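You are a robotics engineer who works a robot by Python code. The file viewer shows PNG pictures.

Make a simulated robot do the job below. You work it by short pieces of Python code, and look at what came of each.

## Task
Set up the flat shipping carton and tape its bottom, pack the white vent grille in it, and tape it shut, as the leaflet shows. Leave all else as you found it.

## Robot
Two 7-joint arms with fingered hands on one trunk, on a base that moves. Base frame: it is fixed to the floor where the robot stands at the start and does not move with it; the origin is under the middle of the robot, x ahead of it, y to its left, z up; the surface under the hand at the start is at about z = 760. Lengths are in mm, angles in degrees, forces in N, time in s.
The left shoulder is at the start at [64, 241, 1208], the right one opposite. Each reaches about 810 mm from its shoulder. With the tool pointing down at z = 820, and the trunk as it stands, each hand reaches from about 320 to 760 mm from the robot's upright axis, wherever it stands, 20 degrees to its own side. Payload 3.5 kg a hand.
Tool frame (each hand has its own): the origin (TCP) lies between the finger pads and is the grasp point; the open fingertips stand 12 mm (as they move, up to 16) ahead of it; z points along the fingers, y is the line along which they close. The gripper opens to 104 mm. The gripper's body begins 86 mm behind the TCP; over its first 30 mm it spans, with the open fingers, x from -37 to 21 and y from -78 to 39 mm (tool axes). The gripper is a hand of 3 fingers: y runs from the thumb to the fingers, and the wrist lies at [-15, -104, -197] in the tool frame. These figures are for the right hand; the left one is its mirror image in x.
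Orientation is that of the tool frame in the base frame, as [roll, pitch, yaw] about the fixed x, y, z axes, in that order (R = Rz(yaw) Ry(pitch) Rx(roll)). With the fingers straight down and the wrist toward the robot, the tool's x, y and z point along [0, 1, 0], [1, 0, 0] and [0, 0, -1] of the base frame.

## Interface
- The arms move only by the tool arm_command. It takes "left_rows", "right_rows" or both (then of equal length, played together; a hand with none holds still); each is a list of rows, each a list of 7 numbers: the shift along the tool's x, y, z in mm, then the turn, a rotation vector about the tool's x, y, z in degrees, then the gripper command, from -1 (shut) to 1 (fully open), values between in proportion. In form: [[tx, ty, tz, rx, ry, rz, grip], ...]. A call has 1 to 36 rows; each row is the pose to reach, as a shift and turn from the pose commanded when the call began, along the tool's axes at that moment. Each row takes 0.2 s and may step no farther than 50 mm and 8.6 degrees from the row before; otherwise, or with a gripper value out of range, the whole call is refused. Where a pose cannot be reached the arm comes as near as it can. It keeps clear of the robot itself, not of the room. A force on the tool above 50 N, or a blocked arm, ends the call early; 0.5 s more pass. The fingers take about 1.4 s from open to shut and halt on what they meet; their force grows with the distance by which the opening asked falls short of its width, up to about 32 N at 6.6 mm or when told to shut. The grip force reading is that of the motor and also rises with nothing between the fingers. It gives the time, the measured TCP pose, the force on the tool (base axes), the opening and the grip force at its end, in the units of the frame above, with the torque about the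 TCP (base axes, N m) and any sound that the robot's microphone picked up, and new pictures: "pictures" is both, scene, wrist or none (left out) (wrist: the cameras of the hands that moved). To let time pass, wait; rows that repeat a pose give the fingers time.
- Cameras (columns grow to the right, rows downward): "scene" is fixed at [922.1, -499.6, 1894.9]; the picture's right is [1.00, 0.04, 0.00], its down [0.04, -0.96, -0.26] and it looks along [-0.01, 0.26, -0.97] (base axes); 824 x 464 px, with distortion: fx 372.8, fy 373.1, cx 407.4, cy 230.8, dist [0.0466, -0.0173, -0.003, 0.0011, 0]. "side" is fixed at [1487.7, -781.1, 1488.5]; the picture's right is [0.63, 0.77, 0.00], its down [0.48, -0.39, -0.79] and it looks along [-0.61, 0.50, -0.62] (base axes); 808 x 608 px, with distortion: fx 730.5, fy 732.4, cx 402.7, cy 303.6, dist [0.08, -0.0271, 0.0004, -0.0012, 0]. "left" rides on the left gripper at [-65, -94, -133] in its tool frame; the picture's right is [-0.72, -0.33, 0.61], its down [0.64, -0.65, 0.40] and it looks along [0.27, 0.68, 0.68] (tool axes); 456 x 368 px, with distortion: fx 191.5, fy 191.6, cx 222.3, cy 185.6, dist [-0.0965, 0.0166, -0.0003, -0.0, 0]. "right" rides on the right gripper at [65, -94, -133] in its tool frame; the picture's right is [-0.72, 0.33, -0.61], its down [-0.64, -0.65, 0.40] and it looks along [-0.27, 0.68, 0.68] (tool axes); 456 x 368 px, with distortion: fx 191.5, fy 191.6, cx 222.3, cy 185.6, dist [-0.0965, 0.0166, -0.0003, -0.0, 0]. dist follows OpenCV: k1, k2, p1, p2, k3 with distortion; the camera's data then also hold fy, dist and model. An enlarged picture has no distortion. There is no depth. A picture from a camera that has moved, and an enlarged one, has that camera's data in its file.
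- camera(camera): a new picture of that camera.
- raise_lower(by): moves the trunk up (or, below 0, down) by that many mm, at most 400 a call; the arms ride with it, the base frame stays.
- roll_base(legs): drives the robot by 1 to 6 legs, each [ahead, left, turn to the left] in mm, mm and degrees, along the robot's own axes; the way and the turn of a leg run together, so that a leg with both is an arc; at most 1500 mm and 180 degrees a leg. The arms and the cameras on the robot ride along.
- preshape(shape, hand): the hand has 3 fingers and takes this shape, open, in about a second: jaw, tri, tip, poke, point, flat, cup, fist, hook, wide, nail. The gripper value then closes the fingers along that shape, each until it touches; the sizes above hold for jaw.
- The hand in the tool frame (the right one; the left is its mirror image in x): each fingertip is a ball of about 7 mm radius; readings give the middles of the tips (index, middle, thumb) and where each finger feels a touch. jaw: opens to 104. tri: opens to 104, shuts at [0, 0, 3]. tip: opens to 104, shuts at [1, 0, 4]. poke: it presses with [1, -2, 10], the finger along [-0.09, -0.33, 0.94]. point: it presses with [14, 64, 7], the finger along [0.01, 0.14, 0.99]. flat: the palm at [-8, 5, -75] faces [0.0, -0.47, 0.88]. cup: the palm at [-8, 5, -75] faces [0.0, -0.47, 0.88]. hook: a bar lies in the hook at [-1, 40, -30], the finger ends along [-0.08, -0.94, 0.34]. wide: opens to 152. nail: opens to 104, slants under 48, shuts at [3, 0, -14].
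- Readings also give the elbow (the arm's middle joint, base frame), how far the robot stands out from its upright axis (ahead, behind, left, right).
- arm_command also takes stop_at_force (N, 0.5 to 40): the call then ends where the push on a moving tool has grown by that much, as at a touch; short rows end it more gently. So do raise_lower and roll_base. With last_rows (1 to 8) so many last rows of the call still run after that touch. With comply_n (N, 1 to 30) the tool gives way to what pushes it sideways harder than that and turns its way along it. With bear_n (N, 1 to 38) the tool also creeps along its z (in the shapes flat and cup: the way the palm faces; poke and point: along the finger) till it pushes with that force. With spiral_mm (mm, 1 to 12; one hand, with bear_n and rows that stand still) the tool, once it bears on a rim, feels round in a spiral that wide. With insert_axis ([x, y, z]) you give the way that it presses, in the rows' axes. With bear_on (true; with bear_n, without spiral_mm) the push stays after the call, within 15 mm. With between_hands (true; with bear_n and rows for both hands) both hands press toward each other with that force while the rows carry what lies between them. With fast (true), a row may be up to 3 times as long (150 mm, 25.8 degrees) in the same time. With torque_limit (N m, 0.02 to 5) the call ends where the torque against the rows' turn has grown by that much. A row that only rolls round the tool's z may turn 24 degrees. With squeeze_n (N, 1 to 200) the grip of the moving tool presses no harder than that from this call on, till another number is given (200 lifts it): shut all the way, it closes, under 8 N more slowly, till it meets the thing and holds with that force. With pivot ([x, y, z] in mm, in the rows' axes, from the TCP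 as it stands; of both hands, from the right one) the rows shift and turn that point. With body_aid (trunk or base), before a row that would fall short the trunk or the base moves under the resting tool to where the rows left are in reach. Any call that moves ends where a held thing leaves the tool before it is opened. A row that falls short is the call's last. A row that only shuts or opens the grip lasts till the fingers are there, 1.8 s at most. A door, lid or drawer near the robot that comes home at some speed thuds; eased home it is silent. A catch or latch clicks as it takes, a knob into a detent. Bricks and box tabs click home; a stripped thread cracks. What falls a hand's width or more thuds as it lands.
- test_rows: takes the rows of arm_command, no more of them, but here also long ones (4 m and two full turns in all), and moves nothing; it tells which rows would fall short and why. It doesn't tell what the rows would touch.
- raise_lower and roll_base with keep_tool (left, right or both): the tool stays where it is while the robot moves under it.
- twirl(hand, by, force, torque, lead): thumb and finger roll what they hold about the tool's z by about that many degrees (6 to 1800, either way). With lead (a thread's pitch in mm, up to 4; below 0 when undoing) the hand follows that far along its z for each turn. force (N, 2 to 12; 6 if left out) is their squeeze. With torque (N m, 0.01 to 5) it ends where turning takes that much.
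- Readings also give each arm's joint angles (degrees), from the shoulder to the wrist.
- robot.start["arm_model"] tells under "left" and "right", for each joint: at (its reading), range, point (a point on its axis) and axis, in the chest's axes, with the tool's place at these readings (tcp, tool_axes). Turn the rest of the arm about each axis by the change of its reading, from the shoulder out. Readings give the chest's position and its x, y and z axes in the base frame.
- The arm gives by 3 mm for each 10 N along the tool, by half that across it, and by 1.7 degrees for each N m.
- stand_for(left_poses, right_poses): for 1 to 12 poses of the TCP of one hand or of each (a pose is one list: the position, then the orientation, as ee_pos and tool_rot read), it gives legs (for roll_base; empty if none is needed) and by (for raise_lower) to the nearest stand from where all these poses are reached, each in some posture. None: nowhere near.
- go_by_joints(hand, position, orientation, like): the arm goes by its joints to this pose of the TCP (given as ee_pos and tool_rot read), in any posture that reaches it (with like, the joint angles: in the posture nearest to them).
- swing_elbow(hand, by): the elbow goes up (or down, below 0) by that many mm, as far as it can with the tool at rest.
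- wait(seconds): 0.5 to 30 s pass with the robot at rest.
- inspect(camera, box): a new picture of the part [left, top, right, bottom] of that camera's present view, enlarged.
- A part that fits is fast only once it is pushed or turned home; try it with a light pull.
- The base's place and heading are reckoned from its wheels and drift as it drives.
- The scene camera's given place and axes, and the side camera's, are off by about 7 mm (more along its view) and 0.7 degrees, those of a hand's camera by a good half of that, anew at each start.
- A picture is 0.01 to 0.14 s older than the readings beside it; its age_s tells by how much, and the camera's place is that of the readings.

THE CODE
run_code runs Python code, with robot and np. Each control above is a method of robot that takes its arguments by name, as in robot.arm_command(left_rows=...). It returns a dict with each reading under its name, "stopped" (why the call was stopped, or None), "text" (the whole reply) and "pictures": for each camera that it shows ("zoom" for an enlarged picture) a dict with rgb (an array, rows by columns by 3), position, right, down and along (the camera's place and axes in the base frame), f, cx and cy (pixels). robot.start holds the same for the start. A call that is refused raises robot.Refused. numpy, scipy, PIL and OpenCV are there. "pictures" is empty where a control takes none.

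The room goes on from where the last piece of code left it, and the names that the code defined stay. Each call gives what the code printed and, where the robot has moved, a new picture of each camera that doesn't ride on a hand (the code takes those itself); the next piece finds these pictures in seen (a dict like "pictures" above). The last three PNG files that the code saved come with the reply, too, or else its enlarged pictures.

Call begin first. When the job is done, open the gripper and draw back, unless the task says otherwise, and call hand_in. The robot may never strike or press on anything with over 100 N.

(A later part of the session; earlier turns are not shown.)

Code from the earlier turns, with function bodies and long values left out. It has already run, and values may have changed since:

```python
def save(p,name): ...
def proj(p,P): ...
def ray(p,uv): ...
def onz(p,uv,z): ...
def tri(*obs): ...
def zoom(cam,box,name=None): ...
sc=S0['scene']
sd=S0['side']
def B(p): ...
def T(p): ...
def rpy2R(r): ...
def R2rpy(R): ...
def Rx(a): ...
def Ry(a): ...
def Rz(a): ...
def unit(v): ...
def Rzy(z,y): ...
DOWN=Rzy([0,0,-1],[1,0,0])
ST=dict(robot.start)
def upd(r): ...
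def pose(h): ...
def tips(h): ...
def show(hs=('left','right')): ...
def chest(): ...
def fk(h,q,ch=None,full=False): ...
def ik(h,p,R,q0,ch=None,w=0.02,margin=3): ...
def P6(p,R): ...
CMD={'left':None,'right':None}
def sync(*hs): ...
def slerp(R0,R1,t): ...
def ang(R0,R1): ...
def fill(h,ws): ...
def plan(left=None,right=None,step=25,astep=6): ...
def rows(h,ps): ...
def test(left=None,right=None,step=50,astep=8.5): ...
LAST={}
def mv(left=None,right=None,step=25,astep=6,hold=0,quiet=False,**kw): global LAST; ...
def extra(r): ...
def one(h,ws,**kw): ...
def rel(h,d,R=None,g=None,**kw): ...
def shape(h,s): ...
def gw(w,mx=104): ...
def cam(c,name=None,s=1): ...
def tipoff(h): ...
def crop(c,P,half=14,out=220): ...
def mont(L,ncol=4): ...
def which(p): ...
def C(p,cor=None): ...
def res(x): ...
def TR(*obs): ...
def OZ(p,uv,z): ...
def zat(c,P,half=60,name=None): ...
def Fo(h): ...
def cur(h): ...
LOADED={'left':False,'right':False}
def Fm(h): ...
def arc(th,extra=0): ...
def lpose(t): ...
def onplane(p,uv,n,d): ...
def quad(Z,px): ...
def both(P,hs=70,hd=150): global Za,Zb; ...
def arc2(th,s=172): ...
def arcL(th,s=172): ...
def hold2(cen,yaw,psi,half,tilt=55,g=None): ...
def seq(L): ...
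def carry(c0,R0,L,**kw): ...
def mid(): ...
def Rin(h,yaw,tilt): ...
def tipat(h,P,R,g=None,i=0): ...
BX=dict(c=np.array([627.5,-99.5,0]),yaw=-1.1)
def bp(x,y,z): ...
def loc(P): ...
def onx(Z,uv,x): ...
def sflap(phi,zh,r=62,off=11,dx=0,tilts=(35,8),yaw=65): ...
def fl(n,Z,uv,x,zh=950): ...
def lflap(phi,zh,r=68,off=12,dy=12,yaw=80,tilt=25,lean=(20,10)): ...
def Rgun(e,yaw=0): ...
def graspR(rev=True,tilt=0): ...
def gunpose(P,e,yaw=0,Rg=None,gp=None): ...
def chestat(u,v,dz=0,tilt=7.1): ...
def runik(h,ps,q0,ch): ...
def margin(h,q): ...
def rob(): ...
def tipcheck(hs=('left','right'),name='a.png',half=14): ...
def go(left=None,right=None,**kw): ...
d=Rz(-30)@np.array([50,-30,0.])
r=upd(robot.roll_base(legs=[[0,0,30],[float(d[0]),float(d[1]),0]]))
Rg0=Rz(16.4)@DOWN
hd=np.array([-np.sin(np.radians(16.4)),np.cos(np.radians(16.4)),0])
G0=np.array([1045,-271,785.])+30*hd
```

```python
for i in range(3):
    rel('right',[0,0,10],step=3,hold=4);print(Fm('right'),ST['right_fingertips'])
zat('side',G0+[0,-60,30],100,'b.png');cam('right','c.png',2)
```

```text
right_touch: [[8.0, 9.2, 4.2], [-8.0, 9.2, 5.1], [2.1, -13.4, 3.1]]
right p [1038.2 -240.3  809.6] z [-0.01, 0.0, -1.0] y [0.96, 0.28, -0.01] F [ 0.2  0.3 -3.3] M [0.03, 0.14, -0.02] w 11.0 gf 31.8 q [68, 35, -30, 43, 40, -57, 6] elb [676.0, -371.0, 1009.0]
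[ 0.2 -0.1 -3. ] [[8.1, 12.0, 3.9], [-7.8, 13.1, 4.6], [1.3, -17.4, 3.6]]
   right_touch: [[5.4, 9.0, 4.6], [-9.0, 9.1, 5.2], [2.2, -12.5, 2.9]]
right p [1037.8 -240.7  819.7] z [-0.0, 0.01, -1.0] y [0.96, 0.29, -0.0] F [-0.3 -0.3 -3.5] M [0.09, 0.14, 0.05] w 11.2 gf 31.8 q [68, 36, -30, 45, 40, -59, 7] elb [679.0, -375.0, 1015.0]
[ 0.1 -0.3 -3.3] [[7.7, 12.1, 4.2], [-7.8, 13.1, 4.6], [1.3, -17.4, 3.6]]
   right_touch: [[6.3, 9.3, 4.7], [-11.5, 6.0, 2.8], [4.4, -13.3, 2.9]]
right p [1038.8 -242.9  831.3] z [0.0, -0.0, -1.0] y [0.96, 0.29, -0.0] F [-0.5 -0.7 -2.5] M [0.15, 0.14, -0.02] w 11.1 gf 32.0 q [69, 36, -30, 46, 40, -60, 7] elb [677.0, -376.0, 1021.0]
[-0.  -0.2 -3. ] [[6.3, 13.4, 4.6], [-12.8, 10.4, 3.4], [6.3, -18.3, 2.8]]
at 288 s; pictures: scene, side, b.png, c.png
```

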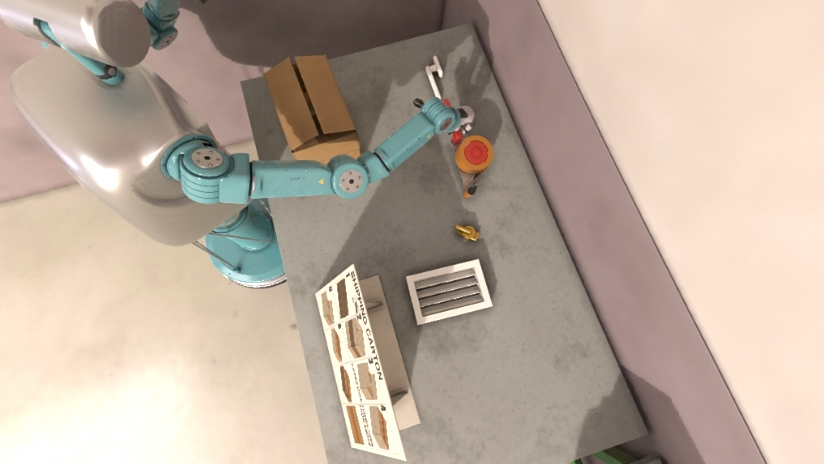

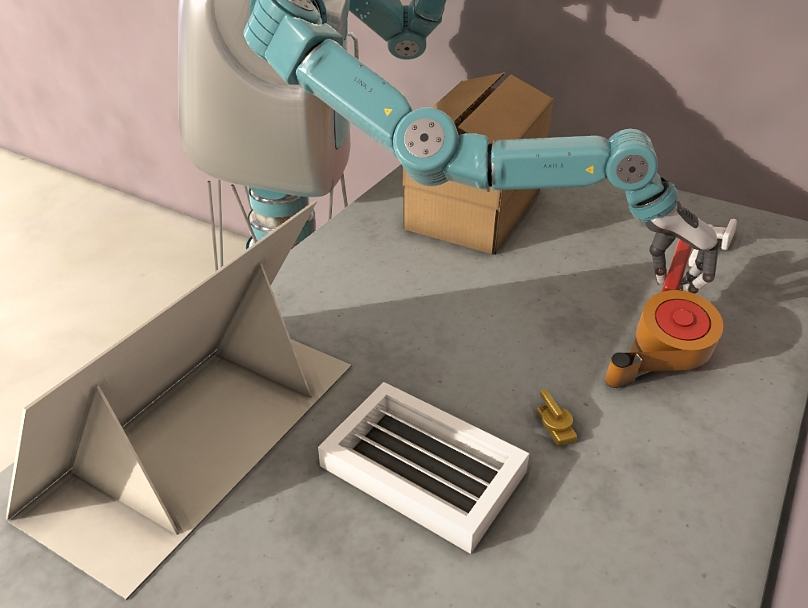

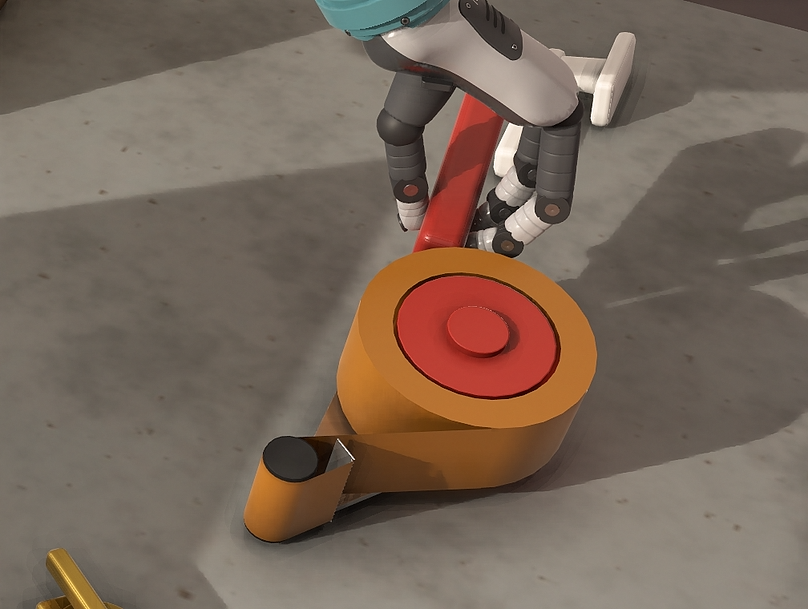

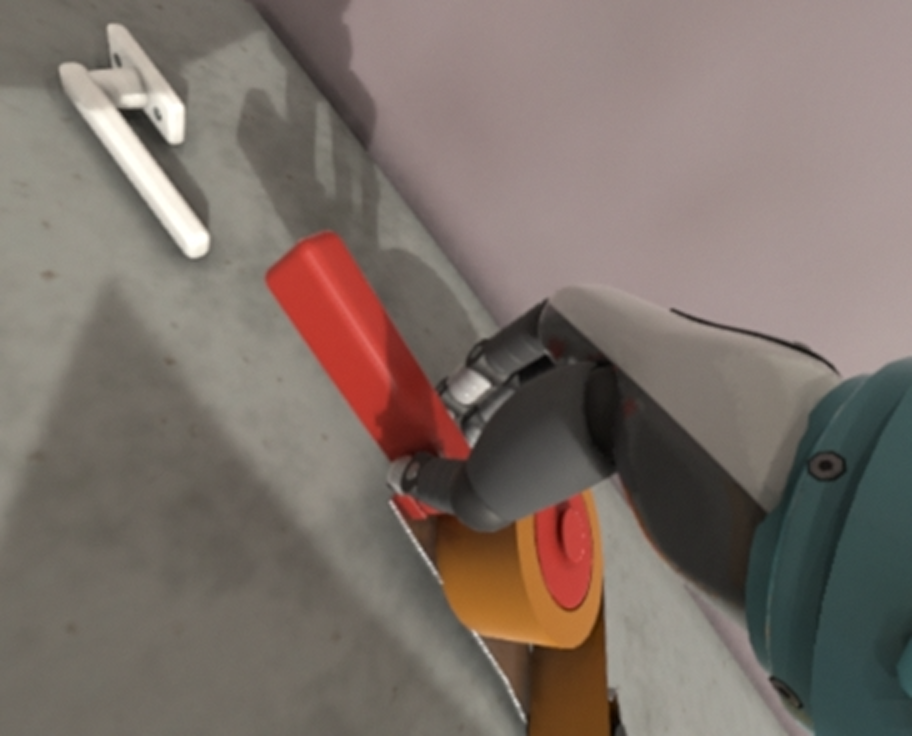

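```python
rel('right',[0,0,-32],step=4,quiet=True)
rel('right',[0,0,-11],step=1.5,hold=2,stop_at_force=4)
print(Fo('right'))
LOADED['right']=False;sync()
mv(right=(None,None,gw(46)),hold=5,quiet=True)
rel('right',[0,0,90],step=10,stop_at_force=4)
go(right=([900,-150,960],Rz(30)@Ry(-20)@DOWN))
shape('right','wide');print(ST['right_fingertips'])
Za=zat('scene',[1060,-300,790],55,'a.png');Zb=zat('side',[1060,-320,790],90,'b.png')
```

```text
right_touch: [[6.1, 7.8, 3.9], [-9.4, 8.1, 3.1], [-1.2, -13.8, 2.7]] | stopped in row 10 (right hand): the force on the tool changed by as much as was asked; the commanded pose now lies on the row's line, as far along as the tool got
right p [1038.1 -240.9  789.4] z [0.01, -0.0, -1.0] y [0.96, 0.28, 0.01] F [-1.2 -0.5  0.4] M [-0.08, -0.13, -0.14] w 12.1 gf 31.9 q [67, 34, -30, 41, 39, -54, 6] elb [673.0, -365.0, 1001.0]
  STOPPED: stopped in row 10 (right hand): the force on the tool changed by as much as was asked; the commanded pose now lies on the row's line, as far along as the tool got
[-1.2 -0.5  0.4]
right p [1037.9 -242.   878.1] z [0.01, -0.0, -1.0] y [0.96, 0.28, 0.01] F [-0.7  0.1 -0.8] M [0.0, 0.01, 0.0] w 46.4 gf 0.1 q [72, 38, -29, 51, 39, -67, 9] elb [681.0, -380.0, 1028.0]
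right p [ 899.8 -151.   959.1] z [0.3, 0.17, -0.94] y [0.81, 0.47, 0.35] F [-0.9  0.8  0. ] M [0.01, 0.02, 0.0] w 46.4 gf 0.1 q [49, 48, -23, 110, 34, -71, 32] elb [636.0, -460.0, 982.0]
[[6.6, 82.1, -13.8], [-11.6, 78.6, -9.0], [-1.9, -82.1, -13.6]]
at 302 s; pictures: scene, side, a.png, b.png
```

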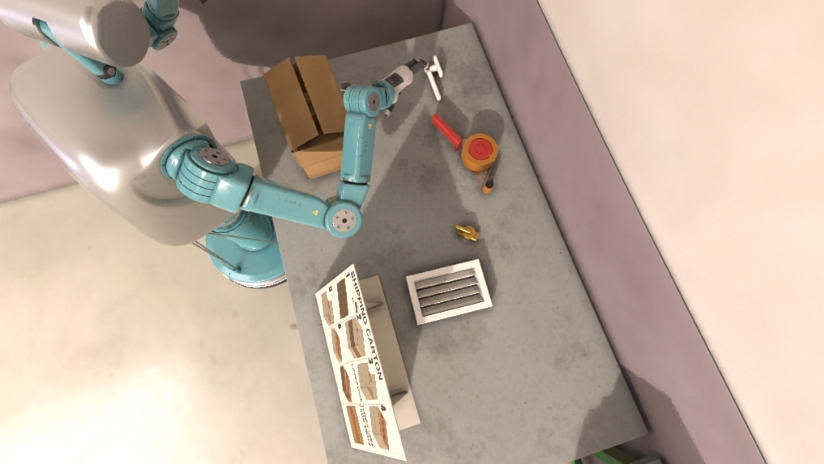

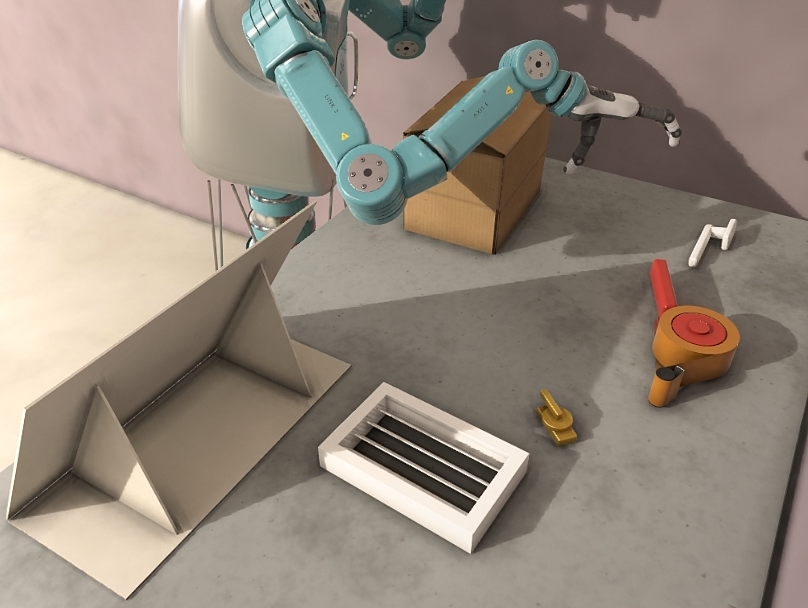

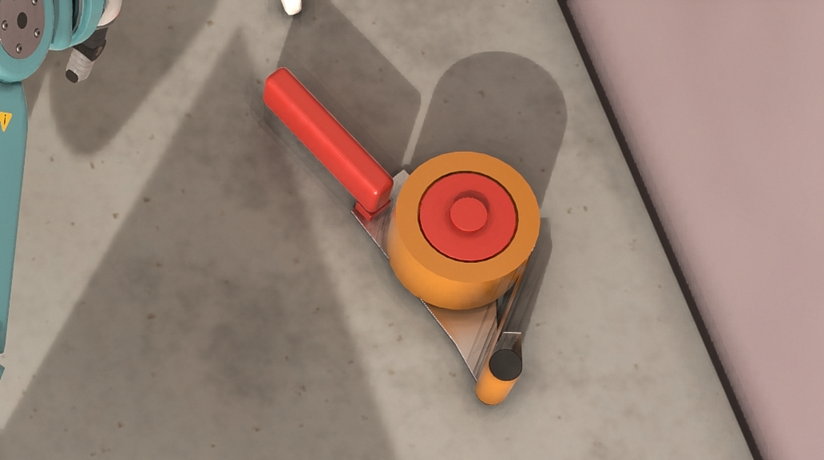

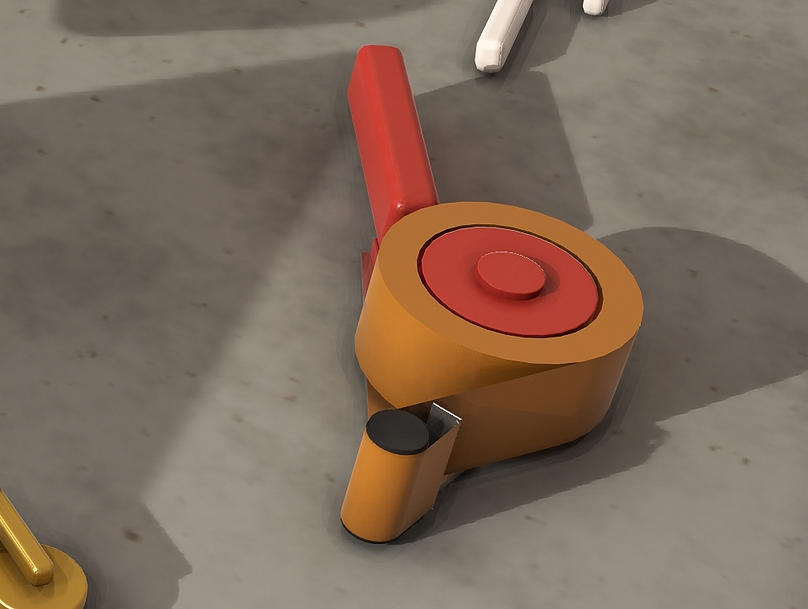

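```python
hub,e=TR((Za,(468,214)),(Zb,(511,272)));rol,e2=TR((Za,(505,364)),(Zb,(397,430)));print(hub,e,rol,e2)
HUB0=np.array([1089.4,-318.5,0]);ROL0=np.array([1063.9,-437.3,0])
def gyaw(hub,rol):
    d=hub-rol;d0=HUB0-ROL0;return np.degrees(np.arctan2(d[1],d[0])-np.arctan2(d0[1],d0[0]))
print('gun yaw',gyaw(hub,rol))
rb,hdg=rob();n=Rz(hdg)[:,1]
for uv in[(300,194),(200,172),(335,180)]:
    for off in(-120,-160):
        P=onplane(sd,uv,n,n@np.r_[rb,0]+off);print(uv,off,P,Rz(-hdg)@(P-np.r_[rb,0]))
for yaw,t in[(5,12),(15,12),(-10,12),(5,6)]:
    R=Rz(yaw)@Ry(-t)@DOWN;P=np.r_[hub[:2],790]
    print(yaw,t,test(right=[(P+[-20,0,80],R),(P,R)]).split('\n')[0])
```

```text
[1094.8 -312.9  817.7] [0.2, 0.2] [1080.6 -433.3  815.9] [0.2, 0.2]
gun yaw 5.418291495689515
(300, 194) -120 [ 321.4 -249.5  773.8] [  69.7 -120.   773.8]
(300, 194) -160 [ 347.7 -280.6  796.7] [  77.3 -160.   796.7]
(200, 172) -120 [ 156.7 -342.3  816.7] [-119.4 -120.   816.7]
(200, 172) -160 [ 188.2 -370.5  838.2] [-105.8 -160.   838.2]
(335, 180) -120 [ 383.1 -214.7  806.3] [ 140.5 -120.   806.3]
(335, 180) -160 [ 407.5 -246.9  828.2] [ 145.9 -160.   828.2]
5 12 every row is in reach
15 12 right hand would fall short: row 8 (row 8: the arm is stretched; short by 7.0 mm and 0.0 degrees; the last pose is in reach with the trunk moved by -100.0 mm; with body_aid the robot looks for a place from which the rows are in reach)
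-10 12 every row is in reach
5 6 right hand would fall short: row 8 (row 8: the arm is stretched; short by 21.0 mm and 0.0 degrees; the last pose is in reach with the trunk moved by -100.0 mm; with body_aid the robot looks for a place from which the rows are in reach)
at 302 s; pictures: scene, side
```

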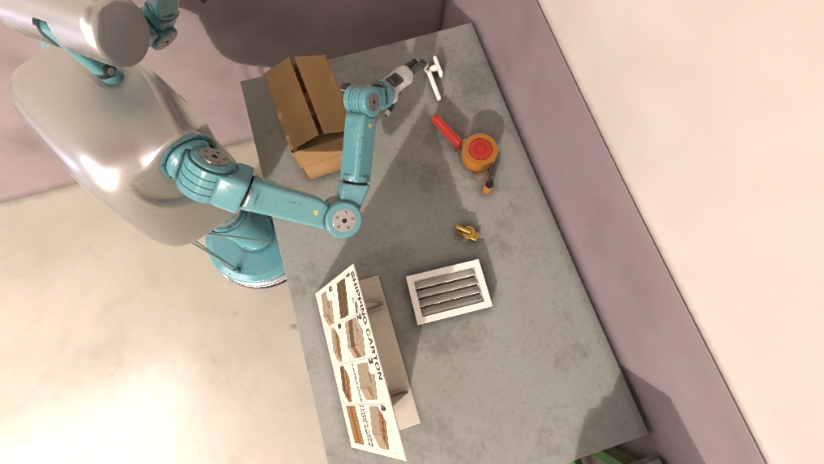

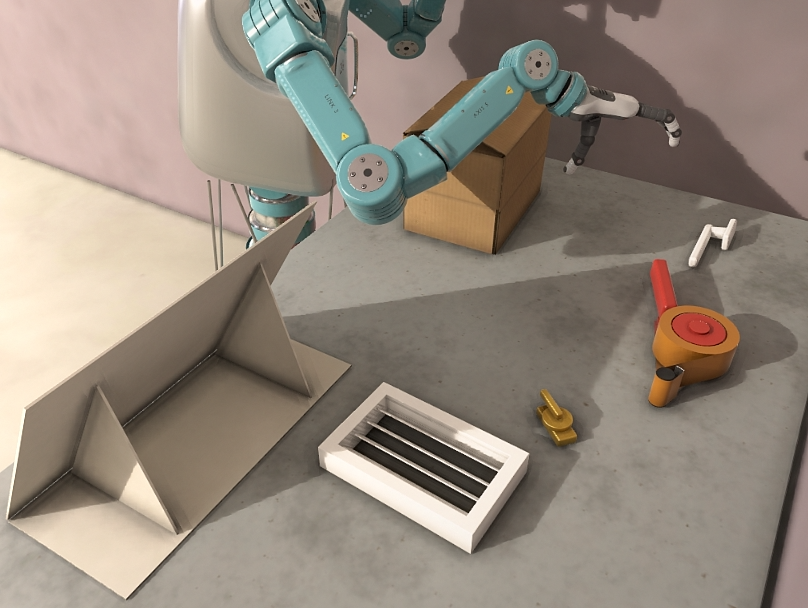

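```python
R=Rz(5)@Ry(-12)@DOWN;P=np.r_[hub[:2],793]
go(right=[(P+[-25,0,85],R)]);go(right=[(P+[-8,0,35],R),(P,R)],step=6,stop_at_force=4)
if not LAST['stopped']:
    mv(right=(None,None,-1),hold=6);print(ST['right_fingertips'],Fm('right'))
    zat('side',P+[0,-20,20],100,'a.png')
    LOADED['right']=True
    p,R=cur('right')
    go(right=(p+[-6,0,15],R),step=3,hold=4);print(Fm('right'))
    zat('side',P+[0,-20,20],100,'b.png')
```

```text
right p [1070.8 -312.7  881.6] z [0.21, 0.02, -0.98] y [0.97, 0.08, 0.21] F [-1.4  0.9 -0.4] M [-0.04, 0.04, 0.03] w 150.5 gf 0.0 q [63, 43, -23, 57, 31, -56, 19] elb [665.0, -421.0, 1011.0]
right p [1093.7 -310.   791.2] z [0.2, 0.02, -0.98] y [0.98, 0.08, 0.2] F [-0.8  0.5  0.3] M [-0.01, -0.02, 0.03] w 150.5 gf 0.0 q [70, 33, -24, 25, 33, -35, 6] elb [679.0, -360.0, 1015.0]
   right_touch: [[6.0, 58.8, -11.5], [-10.0, 56.1, 3.8], [1.0, -45.0, -26.2]]
right p [1093.6 -310.3  791.1] z [0.2, 0.02, -0.98] y [0.98, 0.08, 0.2] F [-1.4  0.2 -0.9] M [0.02, -0.05, 0.0] w 101.4 gf 32.0 q [70, 33, -24, 25, 33, -35, 7] elb [679.0, -364.0, 1019.0]
[[7.5, 63.4, -1.0], [-11.1, 60.2, 3.8], [1.5, -56.3, 2.1]] [-0.2  0.3  0.3]
   right_touch: [[6.3, 58.5, -10.5], [-10.3, 56.5, 2.6], [0.6, -45.7, -26.4]]
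right p [1088.4 -310.7  806.3] z [0.2, 0.02, -0.98] y [0.98, 0.08, 0.2] F [ 0.2  0.5 -4.1] M [-0.03, -0.04, -0.02] w 101.4 gf 31.7 q [66, 36, -24, 36, 31, -41, 12] elb [671.0, -379.0, 1006.0]
[-0.1  0.1 -4.1]
at 315 s; pictures: scene, side, a.png, b.png
```

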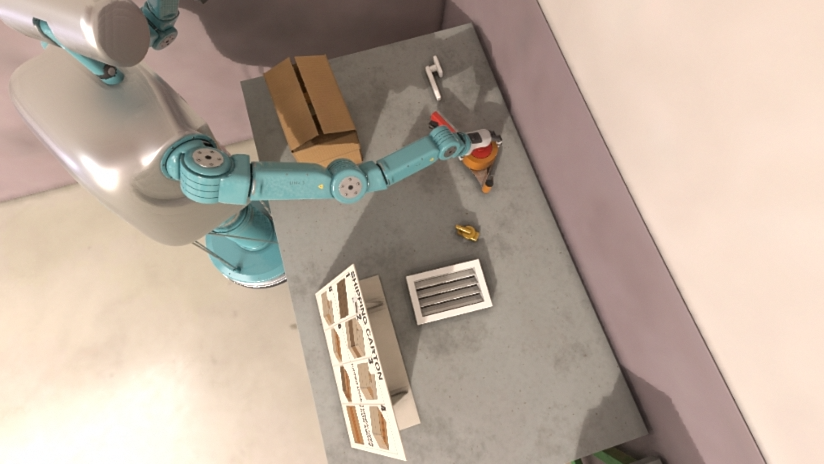

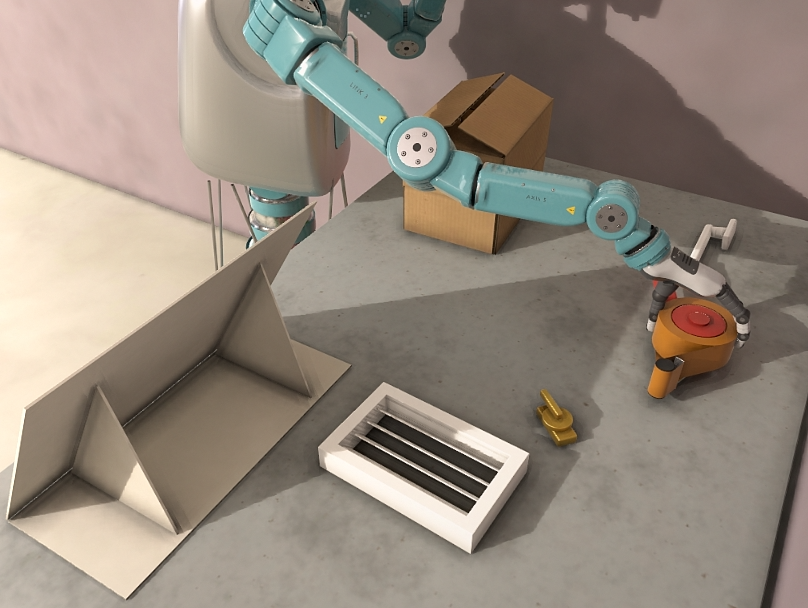

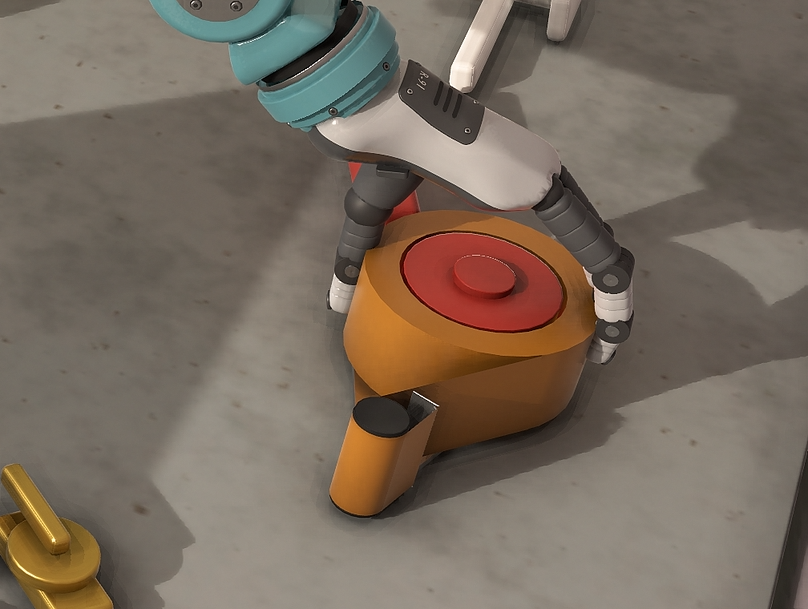

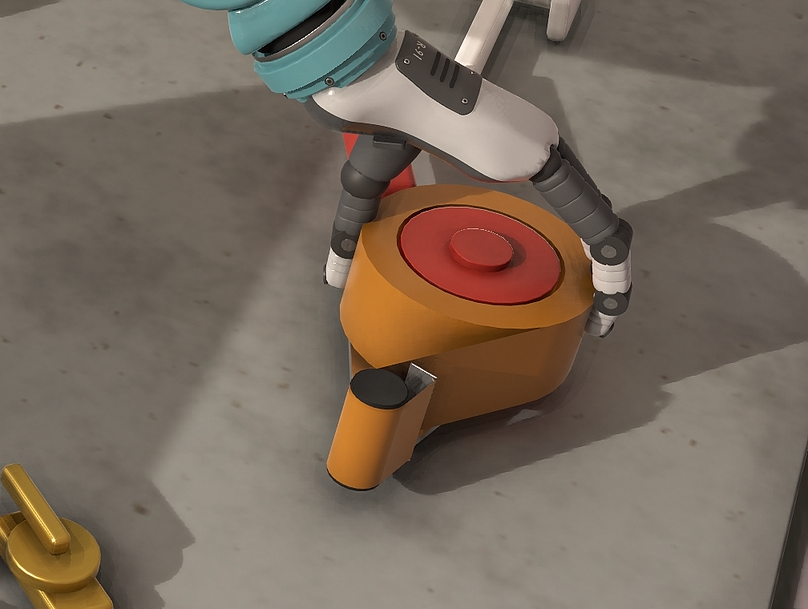

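```python
p,R=cur('right')
for a in(-60,-75,-90,-105):
    print(a,test(right=[(p+[-40,0,25],R),([930,-300,830],Rz(a/2)@R),([885,-300,830],Rz(a)@R),([885,-300,791],Rz(a)@R)]).split('\n')[0])
    print([ (np.round(q),np.round(el)) for q,e,el,w in runik('right',[(np.array([930,-300,830.]),Rz(a/2)@R),(np.array([885,-300,830.]),Rz(a)@R)],ST['right_joint angles'],chest())])
```

```text
-60 every row is in reach
[(array([ 35.,  34., -11.,  98.,  -5., -91.,  59.]), array([ 592., -424.,  909.])), (array([  39.,   20.,   -9.,   94.,  -29., -112.,   71.]), array([ 587., -349.,  891.]))]
-75 every row is in reach
[(array([ 38.,  32., -12.,  95., -10., -96.,  64.]), array([ 599., -407.,  910.])), (array([  46.,    8.,    2.,   83.,  -48., -112.,   72.]), array([ 587., -284.,  898.]))]
-90 every row is in reach
[(array([  41.,   30.,  -15.,   91.,  -13., -100.,   69.]), array([ 608., -392.,  914.])), (array([  54.,    0.,   13.,   70.,  -62., -112.,   81.]), array([ 599., -239.,  926.]))]
-105 every row is in reach
[(array([  45.,   29.,  -17.,   86.,  -15., -105.,   74.]), array([ 617., -377.,  920.])), (array([  65.,   -3.,   28.,   54.,  -75., -112.,   94.]), array([ 622., -213.,  970.]))]
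at 315 s; pictures: scene, side
```

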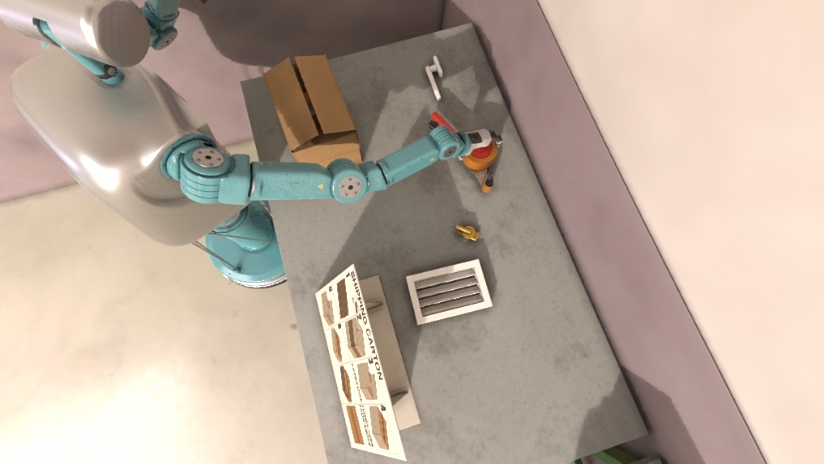

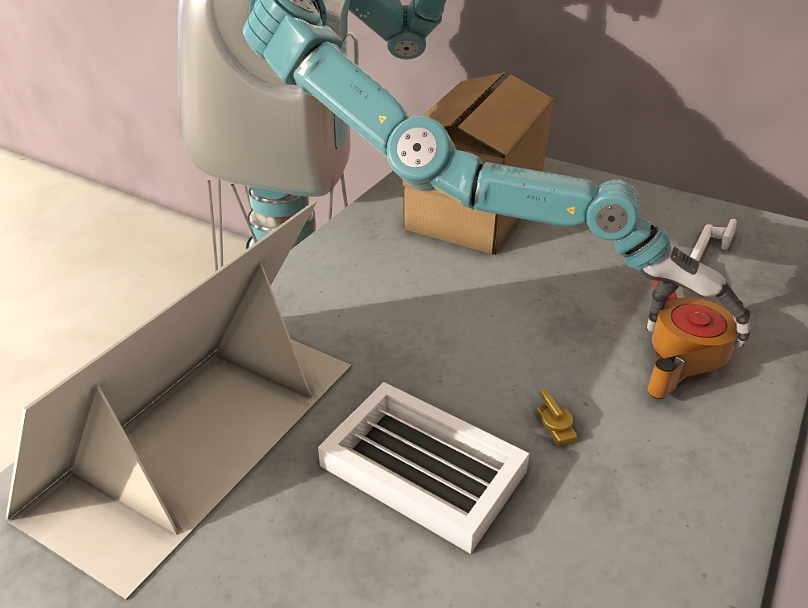

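```python
go(right=[(p+[-40,0,30],R),([960,-350,835],Rz(-20)@R),([905,-380,830],Rz(-38)@R)],step=15,astep=4)
zat('side',[905,-380,800],130,'a.png')
```

```text
right_touch: [[6.1, 58.1, -8.7], [-10.0, 55.2, 4.1], [0.7, -45.8, -24.6]]
right p [ 903.3 -381.3  829.2] z [0.18, -0.11, -0.98] y [0.82, -0.53, 0.21] F [-0.1 -0.5 -4.5] M [-0.05, 0.01, 0.0] w 100.5 gf 31.8 q [25, 51, -11, 105, 6, -93, 74] elb [578.0, -507.0, 949.0]
at 318 s; pictures: scene, side, a.png
```

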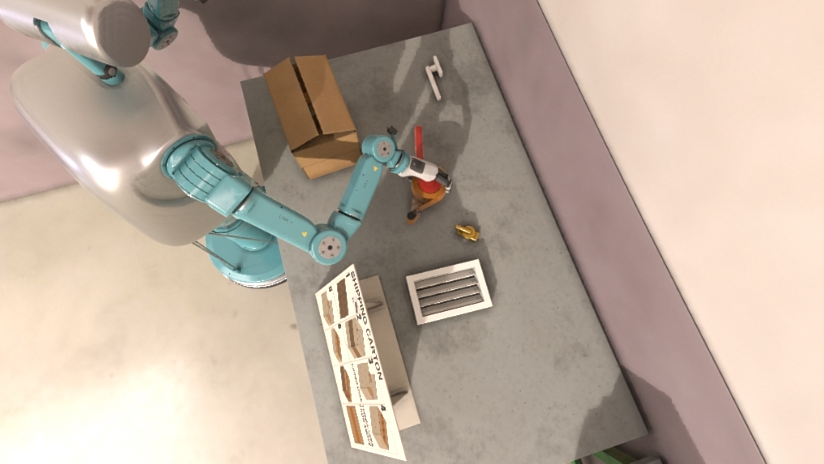

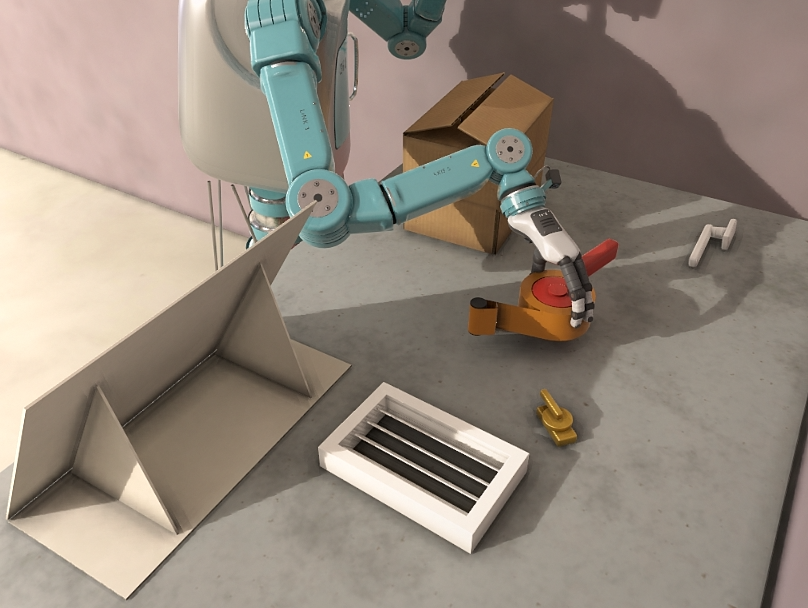

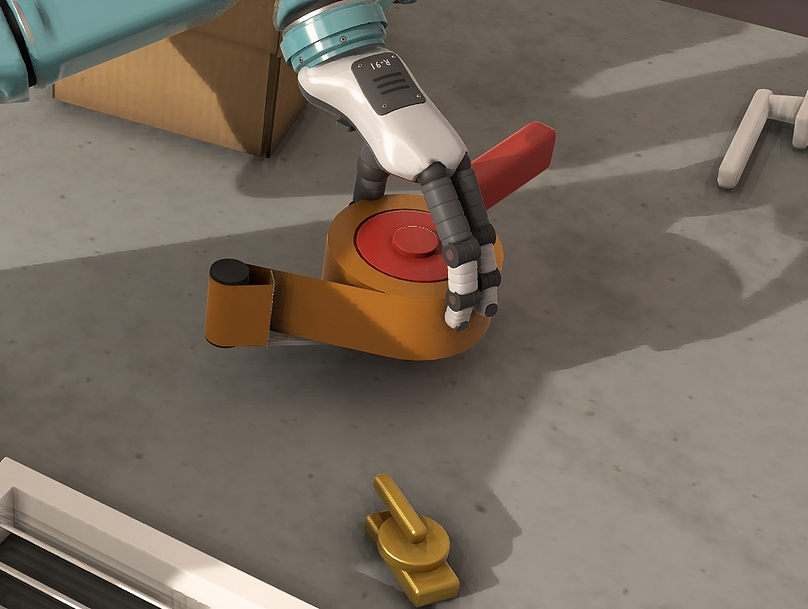

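```python
LB=OZ(sc,(316,294),763);print(LB)
LT=np.array([639.3,-597,1027])
LEAF=np.array([LB+(LT-LB)*s+[0,-t,0] for s in np.linspace(0,1,20) for t in np.linspace(0,420,22)]+[[u,-597-t,763] for u in(580,630,682) for t in(0,100,200)])
BX.update(top=992,hx=93,hy=134)
def segd(P,a,b):
    t=np.clip((P-a)@(b-a)/((b-a)@(b-a)),0,1);return np.linalg.norm(P-(a+t[:,None]*(b-a)),axis=1).min()
def boxpts():
    L=[bp(x,y,z) for x in np.linspace(-BX['hx'],BX['hx'],9) for y in np.linspace(-BX['hy'],BX['hy'],11) for z in(BX['top']-(BX.get('ridge',38))*abs(x)/BX['hx'],)]
    L+=[bp(x,y,z) for x in(-BX['hx'],BX['hx']) for y in(-BX['hy'],0,BX['hy']) for z in np.linspace(760,BX['top']-BX.get('ridge',38),8)]
    return np.array(L)
WALL=470
def clear(h,q=None,ch=None):
    P,R,pts,_=fk(h,ST[h+'_joint angles'] if q is None else q,ch,True);s,e,w=pts[1],pts[3],pts[5];o={}
    for n,X in(('leaf',LEAF),('box',boxpts())):
        o[n]=round(min(segd(X,s,e)-52,np.linalg.norm(X-e,axis=1).min()-62,segd(X,e,w)-42,np.linalg.norm(X-w,axis=1).min()-48))
    o['wall']=round(WALL-max(e[1]+62,w[1]+48,s[1]+60));o['table']=round(min([x[2]-r_-760 for x,r_ in((e,62),(w,48)) if x[0]>350]+[999]))
    return o
def sgo(h,ws,chunk=4,lim=12,**kw):
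    t=[l for l in test(**{h:ws}).split('\n') if 'fingertips at' not in l]
    if not t[0].startswith('every'): print('NOT MOVED',*t);return False
    ps=plan(**{h:ws},step=kw.get('step',25),astep=kw.get('astep',6))[h]
    c0=clear(h);was=LOADED[h];LOADED[h]=True;ok=True
    if not was: CMD[h]=None
    for i in range(0,len(ps),chunk):
        one(h,ps[i:i+chunk],quiet=True,**kw);c=clear(h)
        if LAST['stopped'] or any(c[k]<lim and c[k]<c0[k]-1 for k in c): print('HALT',c,LAST['stopped']);ok=False;break
        c0=c
    LOADED[h]=was;show(h);print('  clear',clear(h),extra(LAST));return ok
print(clear('right'),clear('left'))
def putdown(h='right',d=14):
    rel(h,[0,0,-d],step=1.5,hold=1,stop_at_force=3.5,quiet=True);show(h)
    LOADED[h]=False;sync(h)
    one(h,(None,None,1),hold=6,quiet=True)
    rel(h,[0,0,0],hold=1,quiet=True);print(ST[h+'_gripper_width'],extra(LAST))
R=cur('right')[1]
if sgo('right',[([950,-325,825],R),([950,-325,799],R)],step=12): putdown()
zat('side',[930,-330,800],130,'a.png')
```

```text
[ 488.5 -597.2  763. ]
{'leaf': 27, 'box': 62, 'wall': 739, 'table': 126} {'leaf': 765, 'box': 245, 'wall': 125, 'table': 336}
right p [ 948.9 -327.5  797.7] z [0.18, -0.11, -0.98] y [0.82, -0.53, 0.21] F [-0.9 -0.3 -3.6] M [-0.05, -0.02, 0.01] w 100.6 gf 32.8 q [40, 41, -22, 88, -1, -88, 73] elb [609.0, -438.0, 934.0]
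  clear {'leaf': 96, 'box': 41, 'wall': 683, 'table': 114} right_touch: [[6.1, 58.1, -8.3], [-10.0, 55.2, 4.4], [1.1, -45.4, -23.8]]
right p [ 949.4 -325.6  792.5] z [0.18, -0.11, -0.98] y [0.82, -0.53, 0.21] F [ 0.6  0.8 -0.8] M [-0.07, -0.07, -0.03] w 100.6 gf 32.0 q [39, 40, -22, 87, -2, -87, 74] elb [608.0, -441.0, 933.0]
  STOPPED: stopped in row 7 (right hand): the force on the tool changed by as much as was asked; the commanded pose now lies on the row's line, as far along as the tool got
151.1
at 327 s; pictures: scene, side, a.png
```

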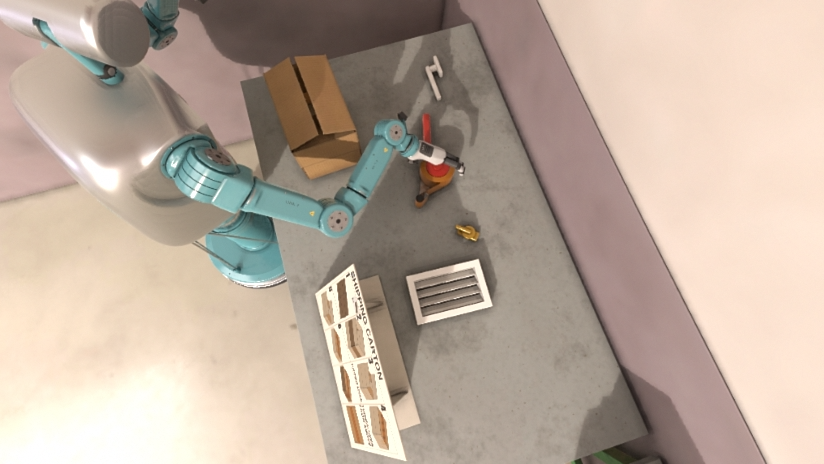

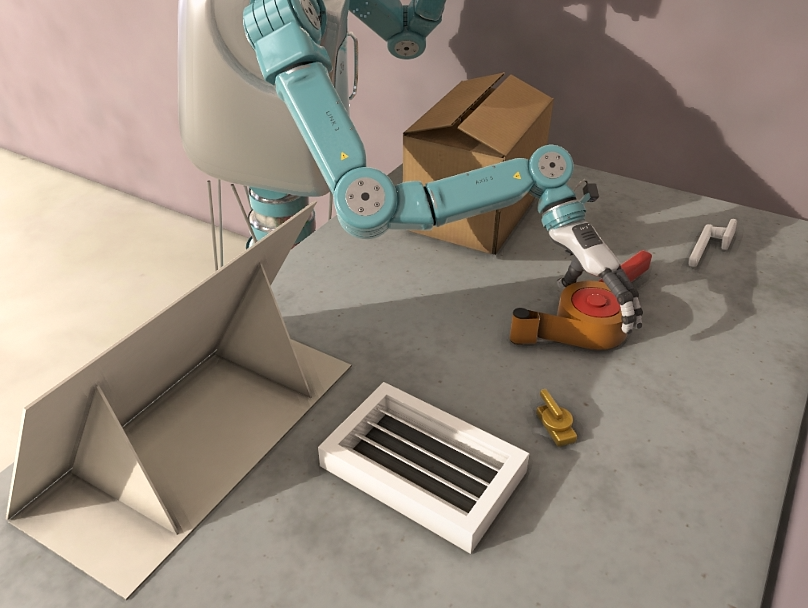

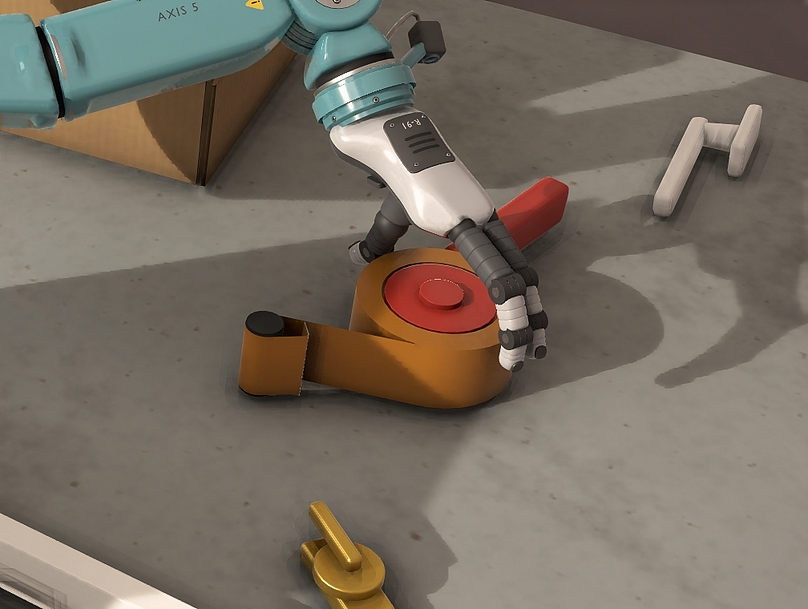

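```python
sgo('right',[([948,-326,870],R),([960,-270,930],Rz(25)@Ry(-15)@DOWN)],step=15)
Za=zat('scene',[930,-330,790],55,'a.png');Zb=zat('side',[930,-330,790],100,'b.png')
```

```text
right p [ 962.  -271.3  930.9] z [0.23, 0.11, -0.97] y [0.88, 0.4, 0.26] F [-0.2 -0.  -0.2] M [0.01, 0.02, 0.03] w 151.1 gf 0.1 q [43, 58, -14, 95, 47, -63, 19] elb [621.0, -501.0, 1002.0]
  clear {'leaf': 30, 'box': 161, 'wall': 752, 'table': 180}
at 332 s; pictures: scene, side, a.png, b.png
```

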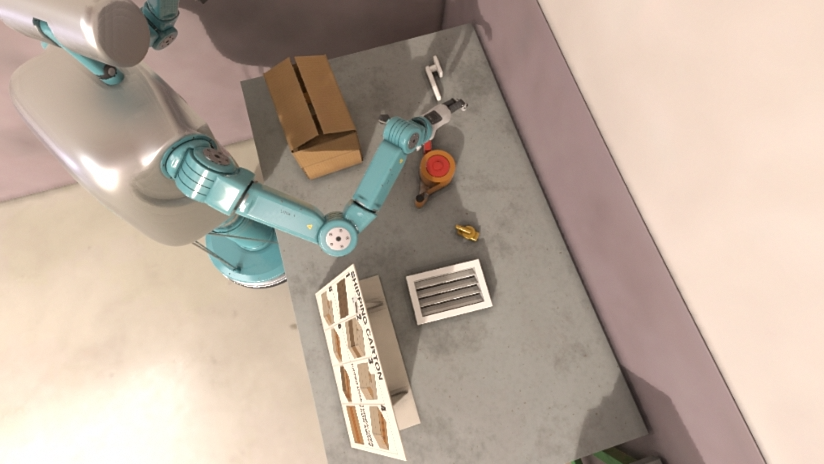

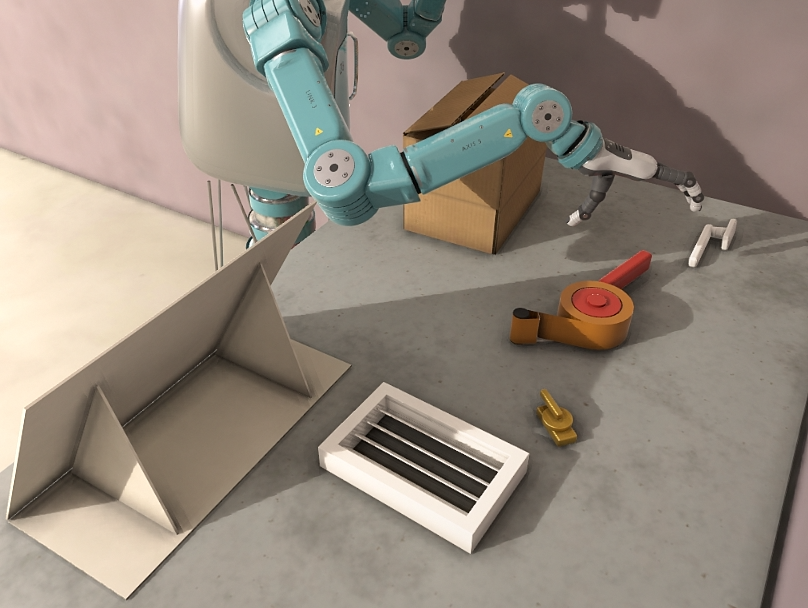

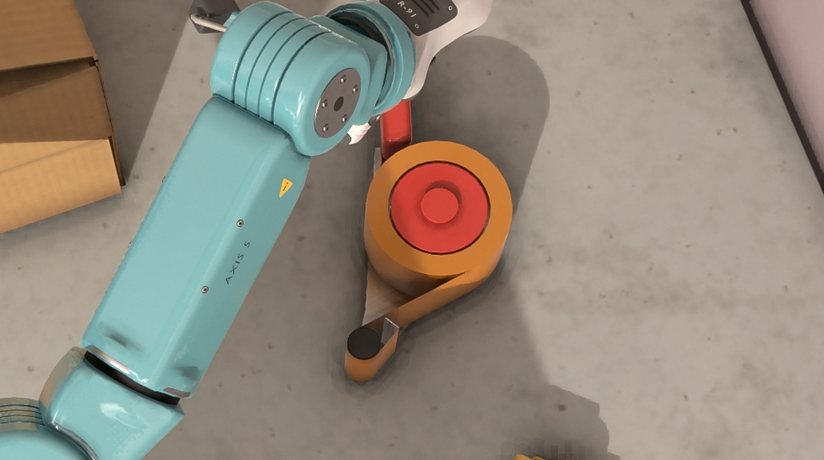

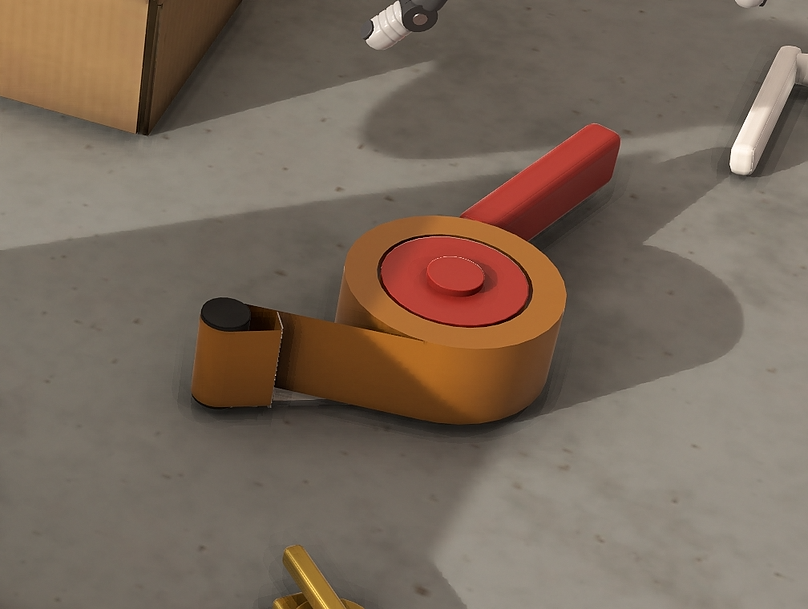

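```python
hub,e=TR((Za,(439,205)),(Zb,(455,272)));rol,e2=TR((Za,(364,342)),(Zb,(225,313)));gy=gyaw(hub,rol);print(hub,e,rol,e2,gy)
r=upd(robot.swing_elbow(hand='right',by=-35));show('right');print(clear('right'))
R=Rz(60+gy)@DOWN;P=np.r_[hub[:2],789]
if sgo('right',[(P+[0,0,75],R)],step=15,astep=4,chunk=3) and sgo('right',[(P,R)],step=6,chunk=6,stop_at_force=4):
    mv(right=(None,None,-1),hold=6);print(ST['right_fingertips'])
    LOADED['right']=True
    rel('right',[0,0,20],step=4,hold=3);print(Fm('right'))
zat('side',[930,-330,800],130,'a.png')
```

```text
[ 949.  -329.   818.7] [0.1, 0.1] [ 864.3 -415.   816.2] [0.4, 0.4] -32.45973660865323
right p [ 961.9 -270.8  930.6] z [0.23, 0.11, -0.97] y [0.88, 0.4, 0.25] F [ 0.2 -0.7  0.2] M [0.01, -0.01, 0.01] w 151.1 gf 0.0 q [41, 48, -3, 95, 42, -70, 11] elb [618.0, -474.0, 966.0]
{'leaf': 61, 'box': 144, 'wall': 753, 'table': 146}
right p [ 949.7 -330.1  862.2] z [0.0, 0.0, -1.0] y [0.89, 0.46, 0.0] F [ 0.8 -0.2  0.1] M [-0.02, 0.02, 0.02] w 151.1 gf 0.1 q [40, 52, -4, 83, 51, -74, -1] elb [615.0, -491.0, 977.0]
  clear {'leaf': 45, 'box': 153, 'wall': 752, 'table': 156} 
right p [ 947.9 -327.6  789.4] z [0.0, 0.0, -1.0] y [0.89, 0.46, 0.0] F [ 0.  -1.1  1. ] M [0.02, 0.03, -0.03] w 151.1 gf 0.1 q [35, 48, -5, 78, 49, -64, -4] elb [600.0, -481.0, 953.0]
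  clear {'leaf': 54, 'box': 145, 'wall': 752, 'table': 131} 
   right_touch: [[6.9, 47.7, -21.7], [-10.4, 48.5, 4.7], [1.5, -57.2, -19.6]]
right p [ 947.4 -328.9  793.5] z [-0.01, -0.0, -1.0] y [0.89, 0.46, -0.01] F [-1.9 -3.   6.5] M [-0.08, 0.39, 0.07] w 102.0 gf 31.9 q [35, 48, -5, 78, 49, -65, -4] elb [603.0, -486.0, 957.0]
[[6.9, 54.8, 2.8], [-12.1, 52.8, 5.2], [1.2, -65.0, -0.8]]
   right_touch: [[7.8, 49.0, -19.9], [-11.4, 51.2, 5.2], [2.2, -56.6, -16.9]]
right p [ 947.4 -327.2  809.8] z [0.0, -0.0, -1.0] y [0.89, 0.46, 0.0] F [ 0.2  0.2 -3.5] M [-0.07, -0.01, -0.02] w 98.7 gf 32.3 q [36, 49, -5, 80, 49, -67, -2] elb [604.0, -488.0, 958.0]
[-0.1 -0.1 -4.3]
at 345 s; pictures: scene, side, a.png
```

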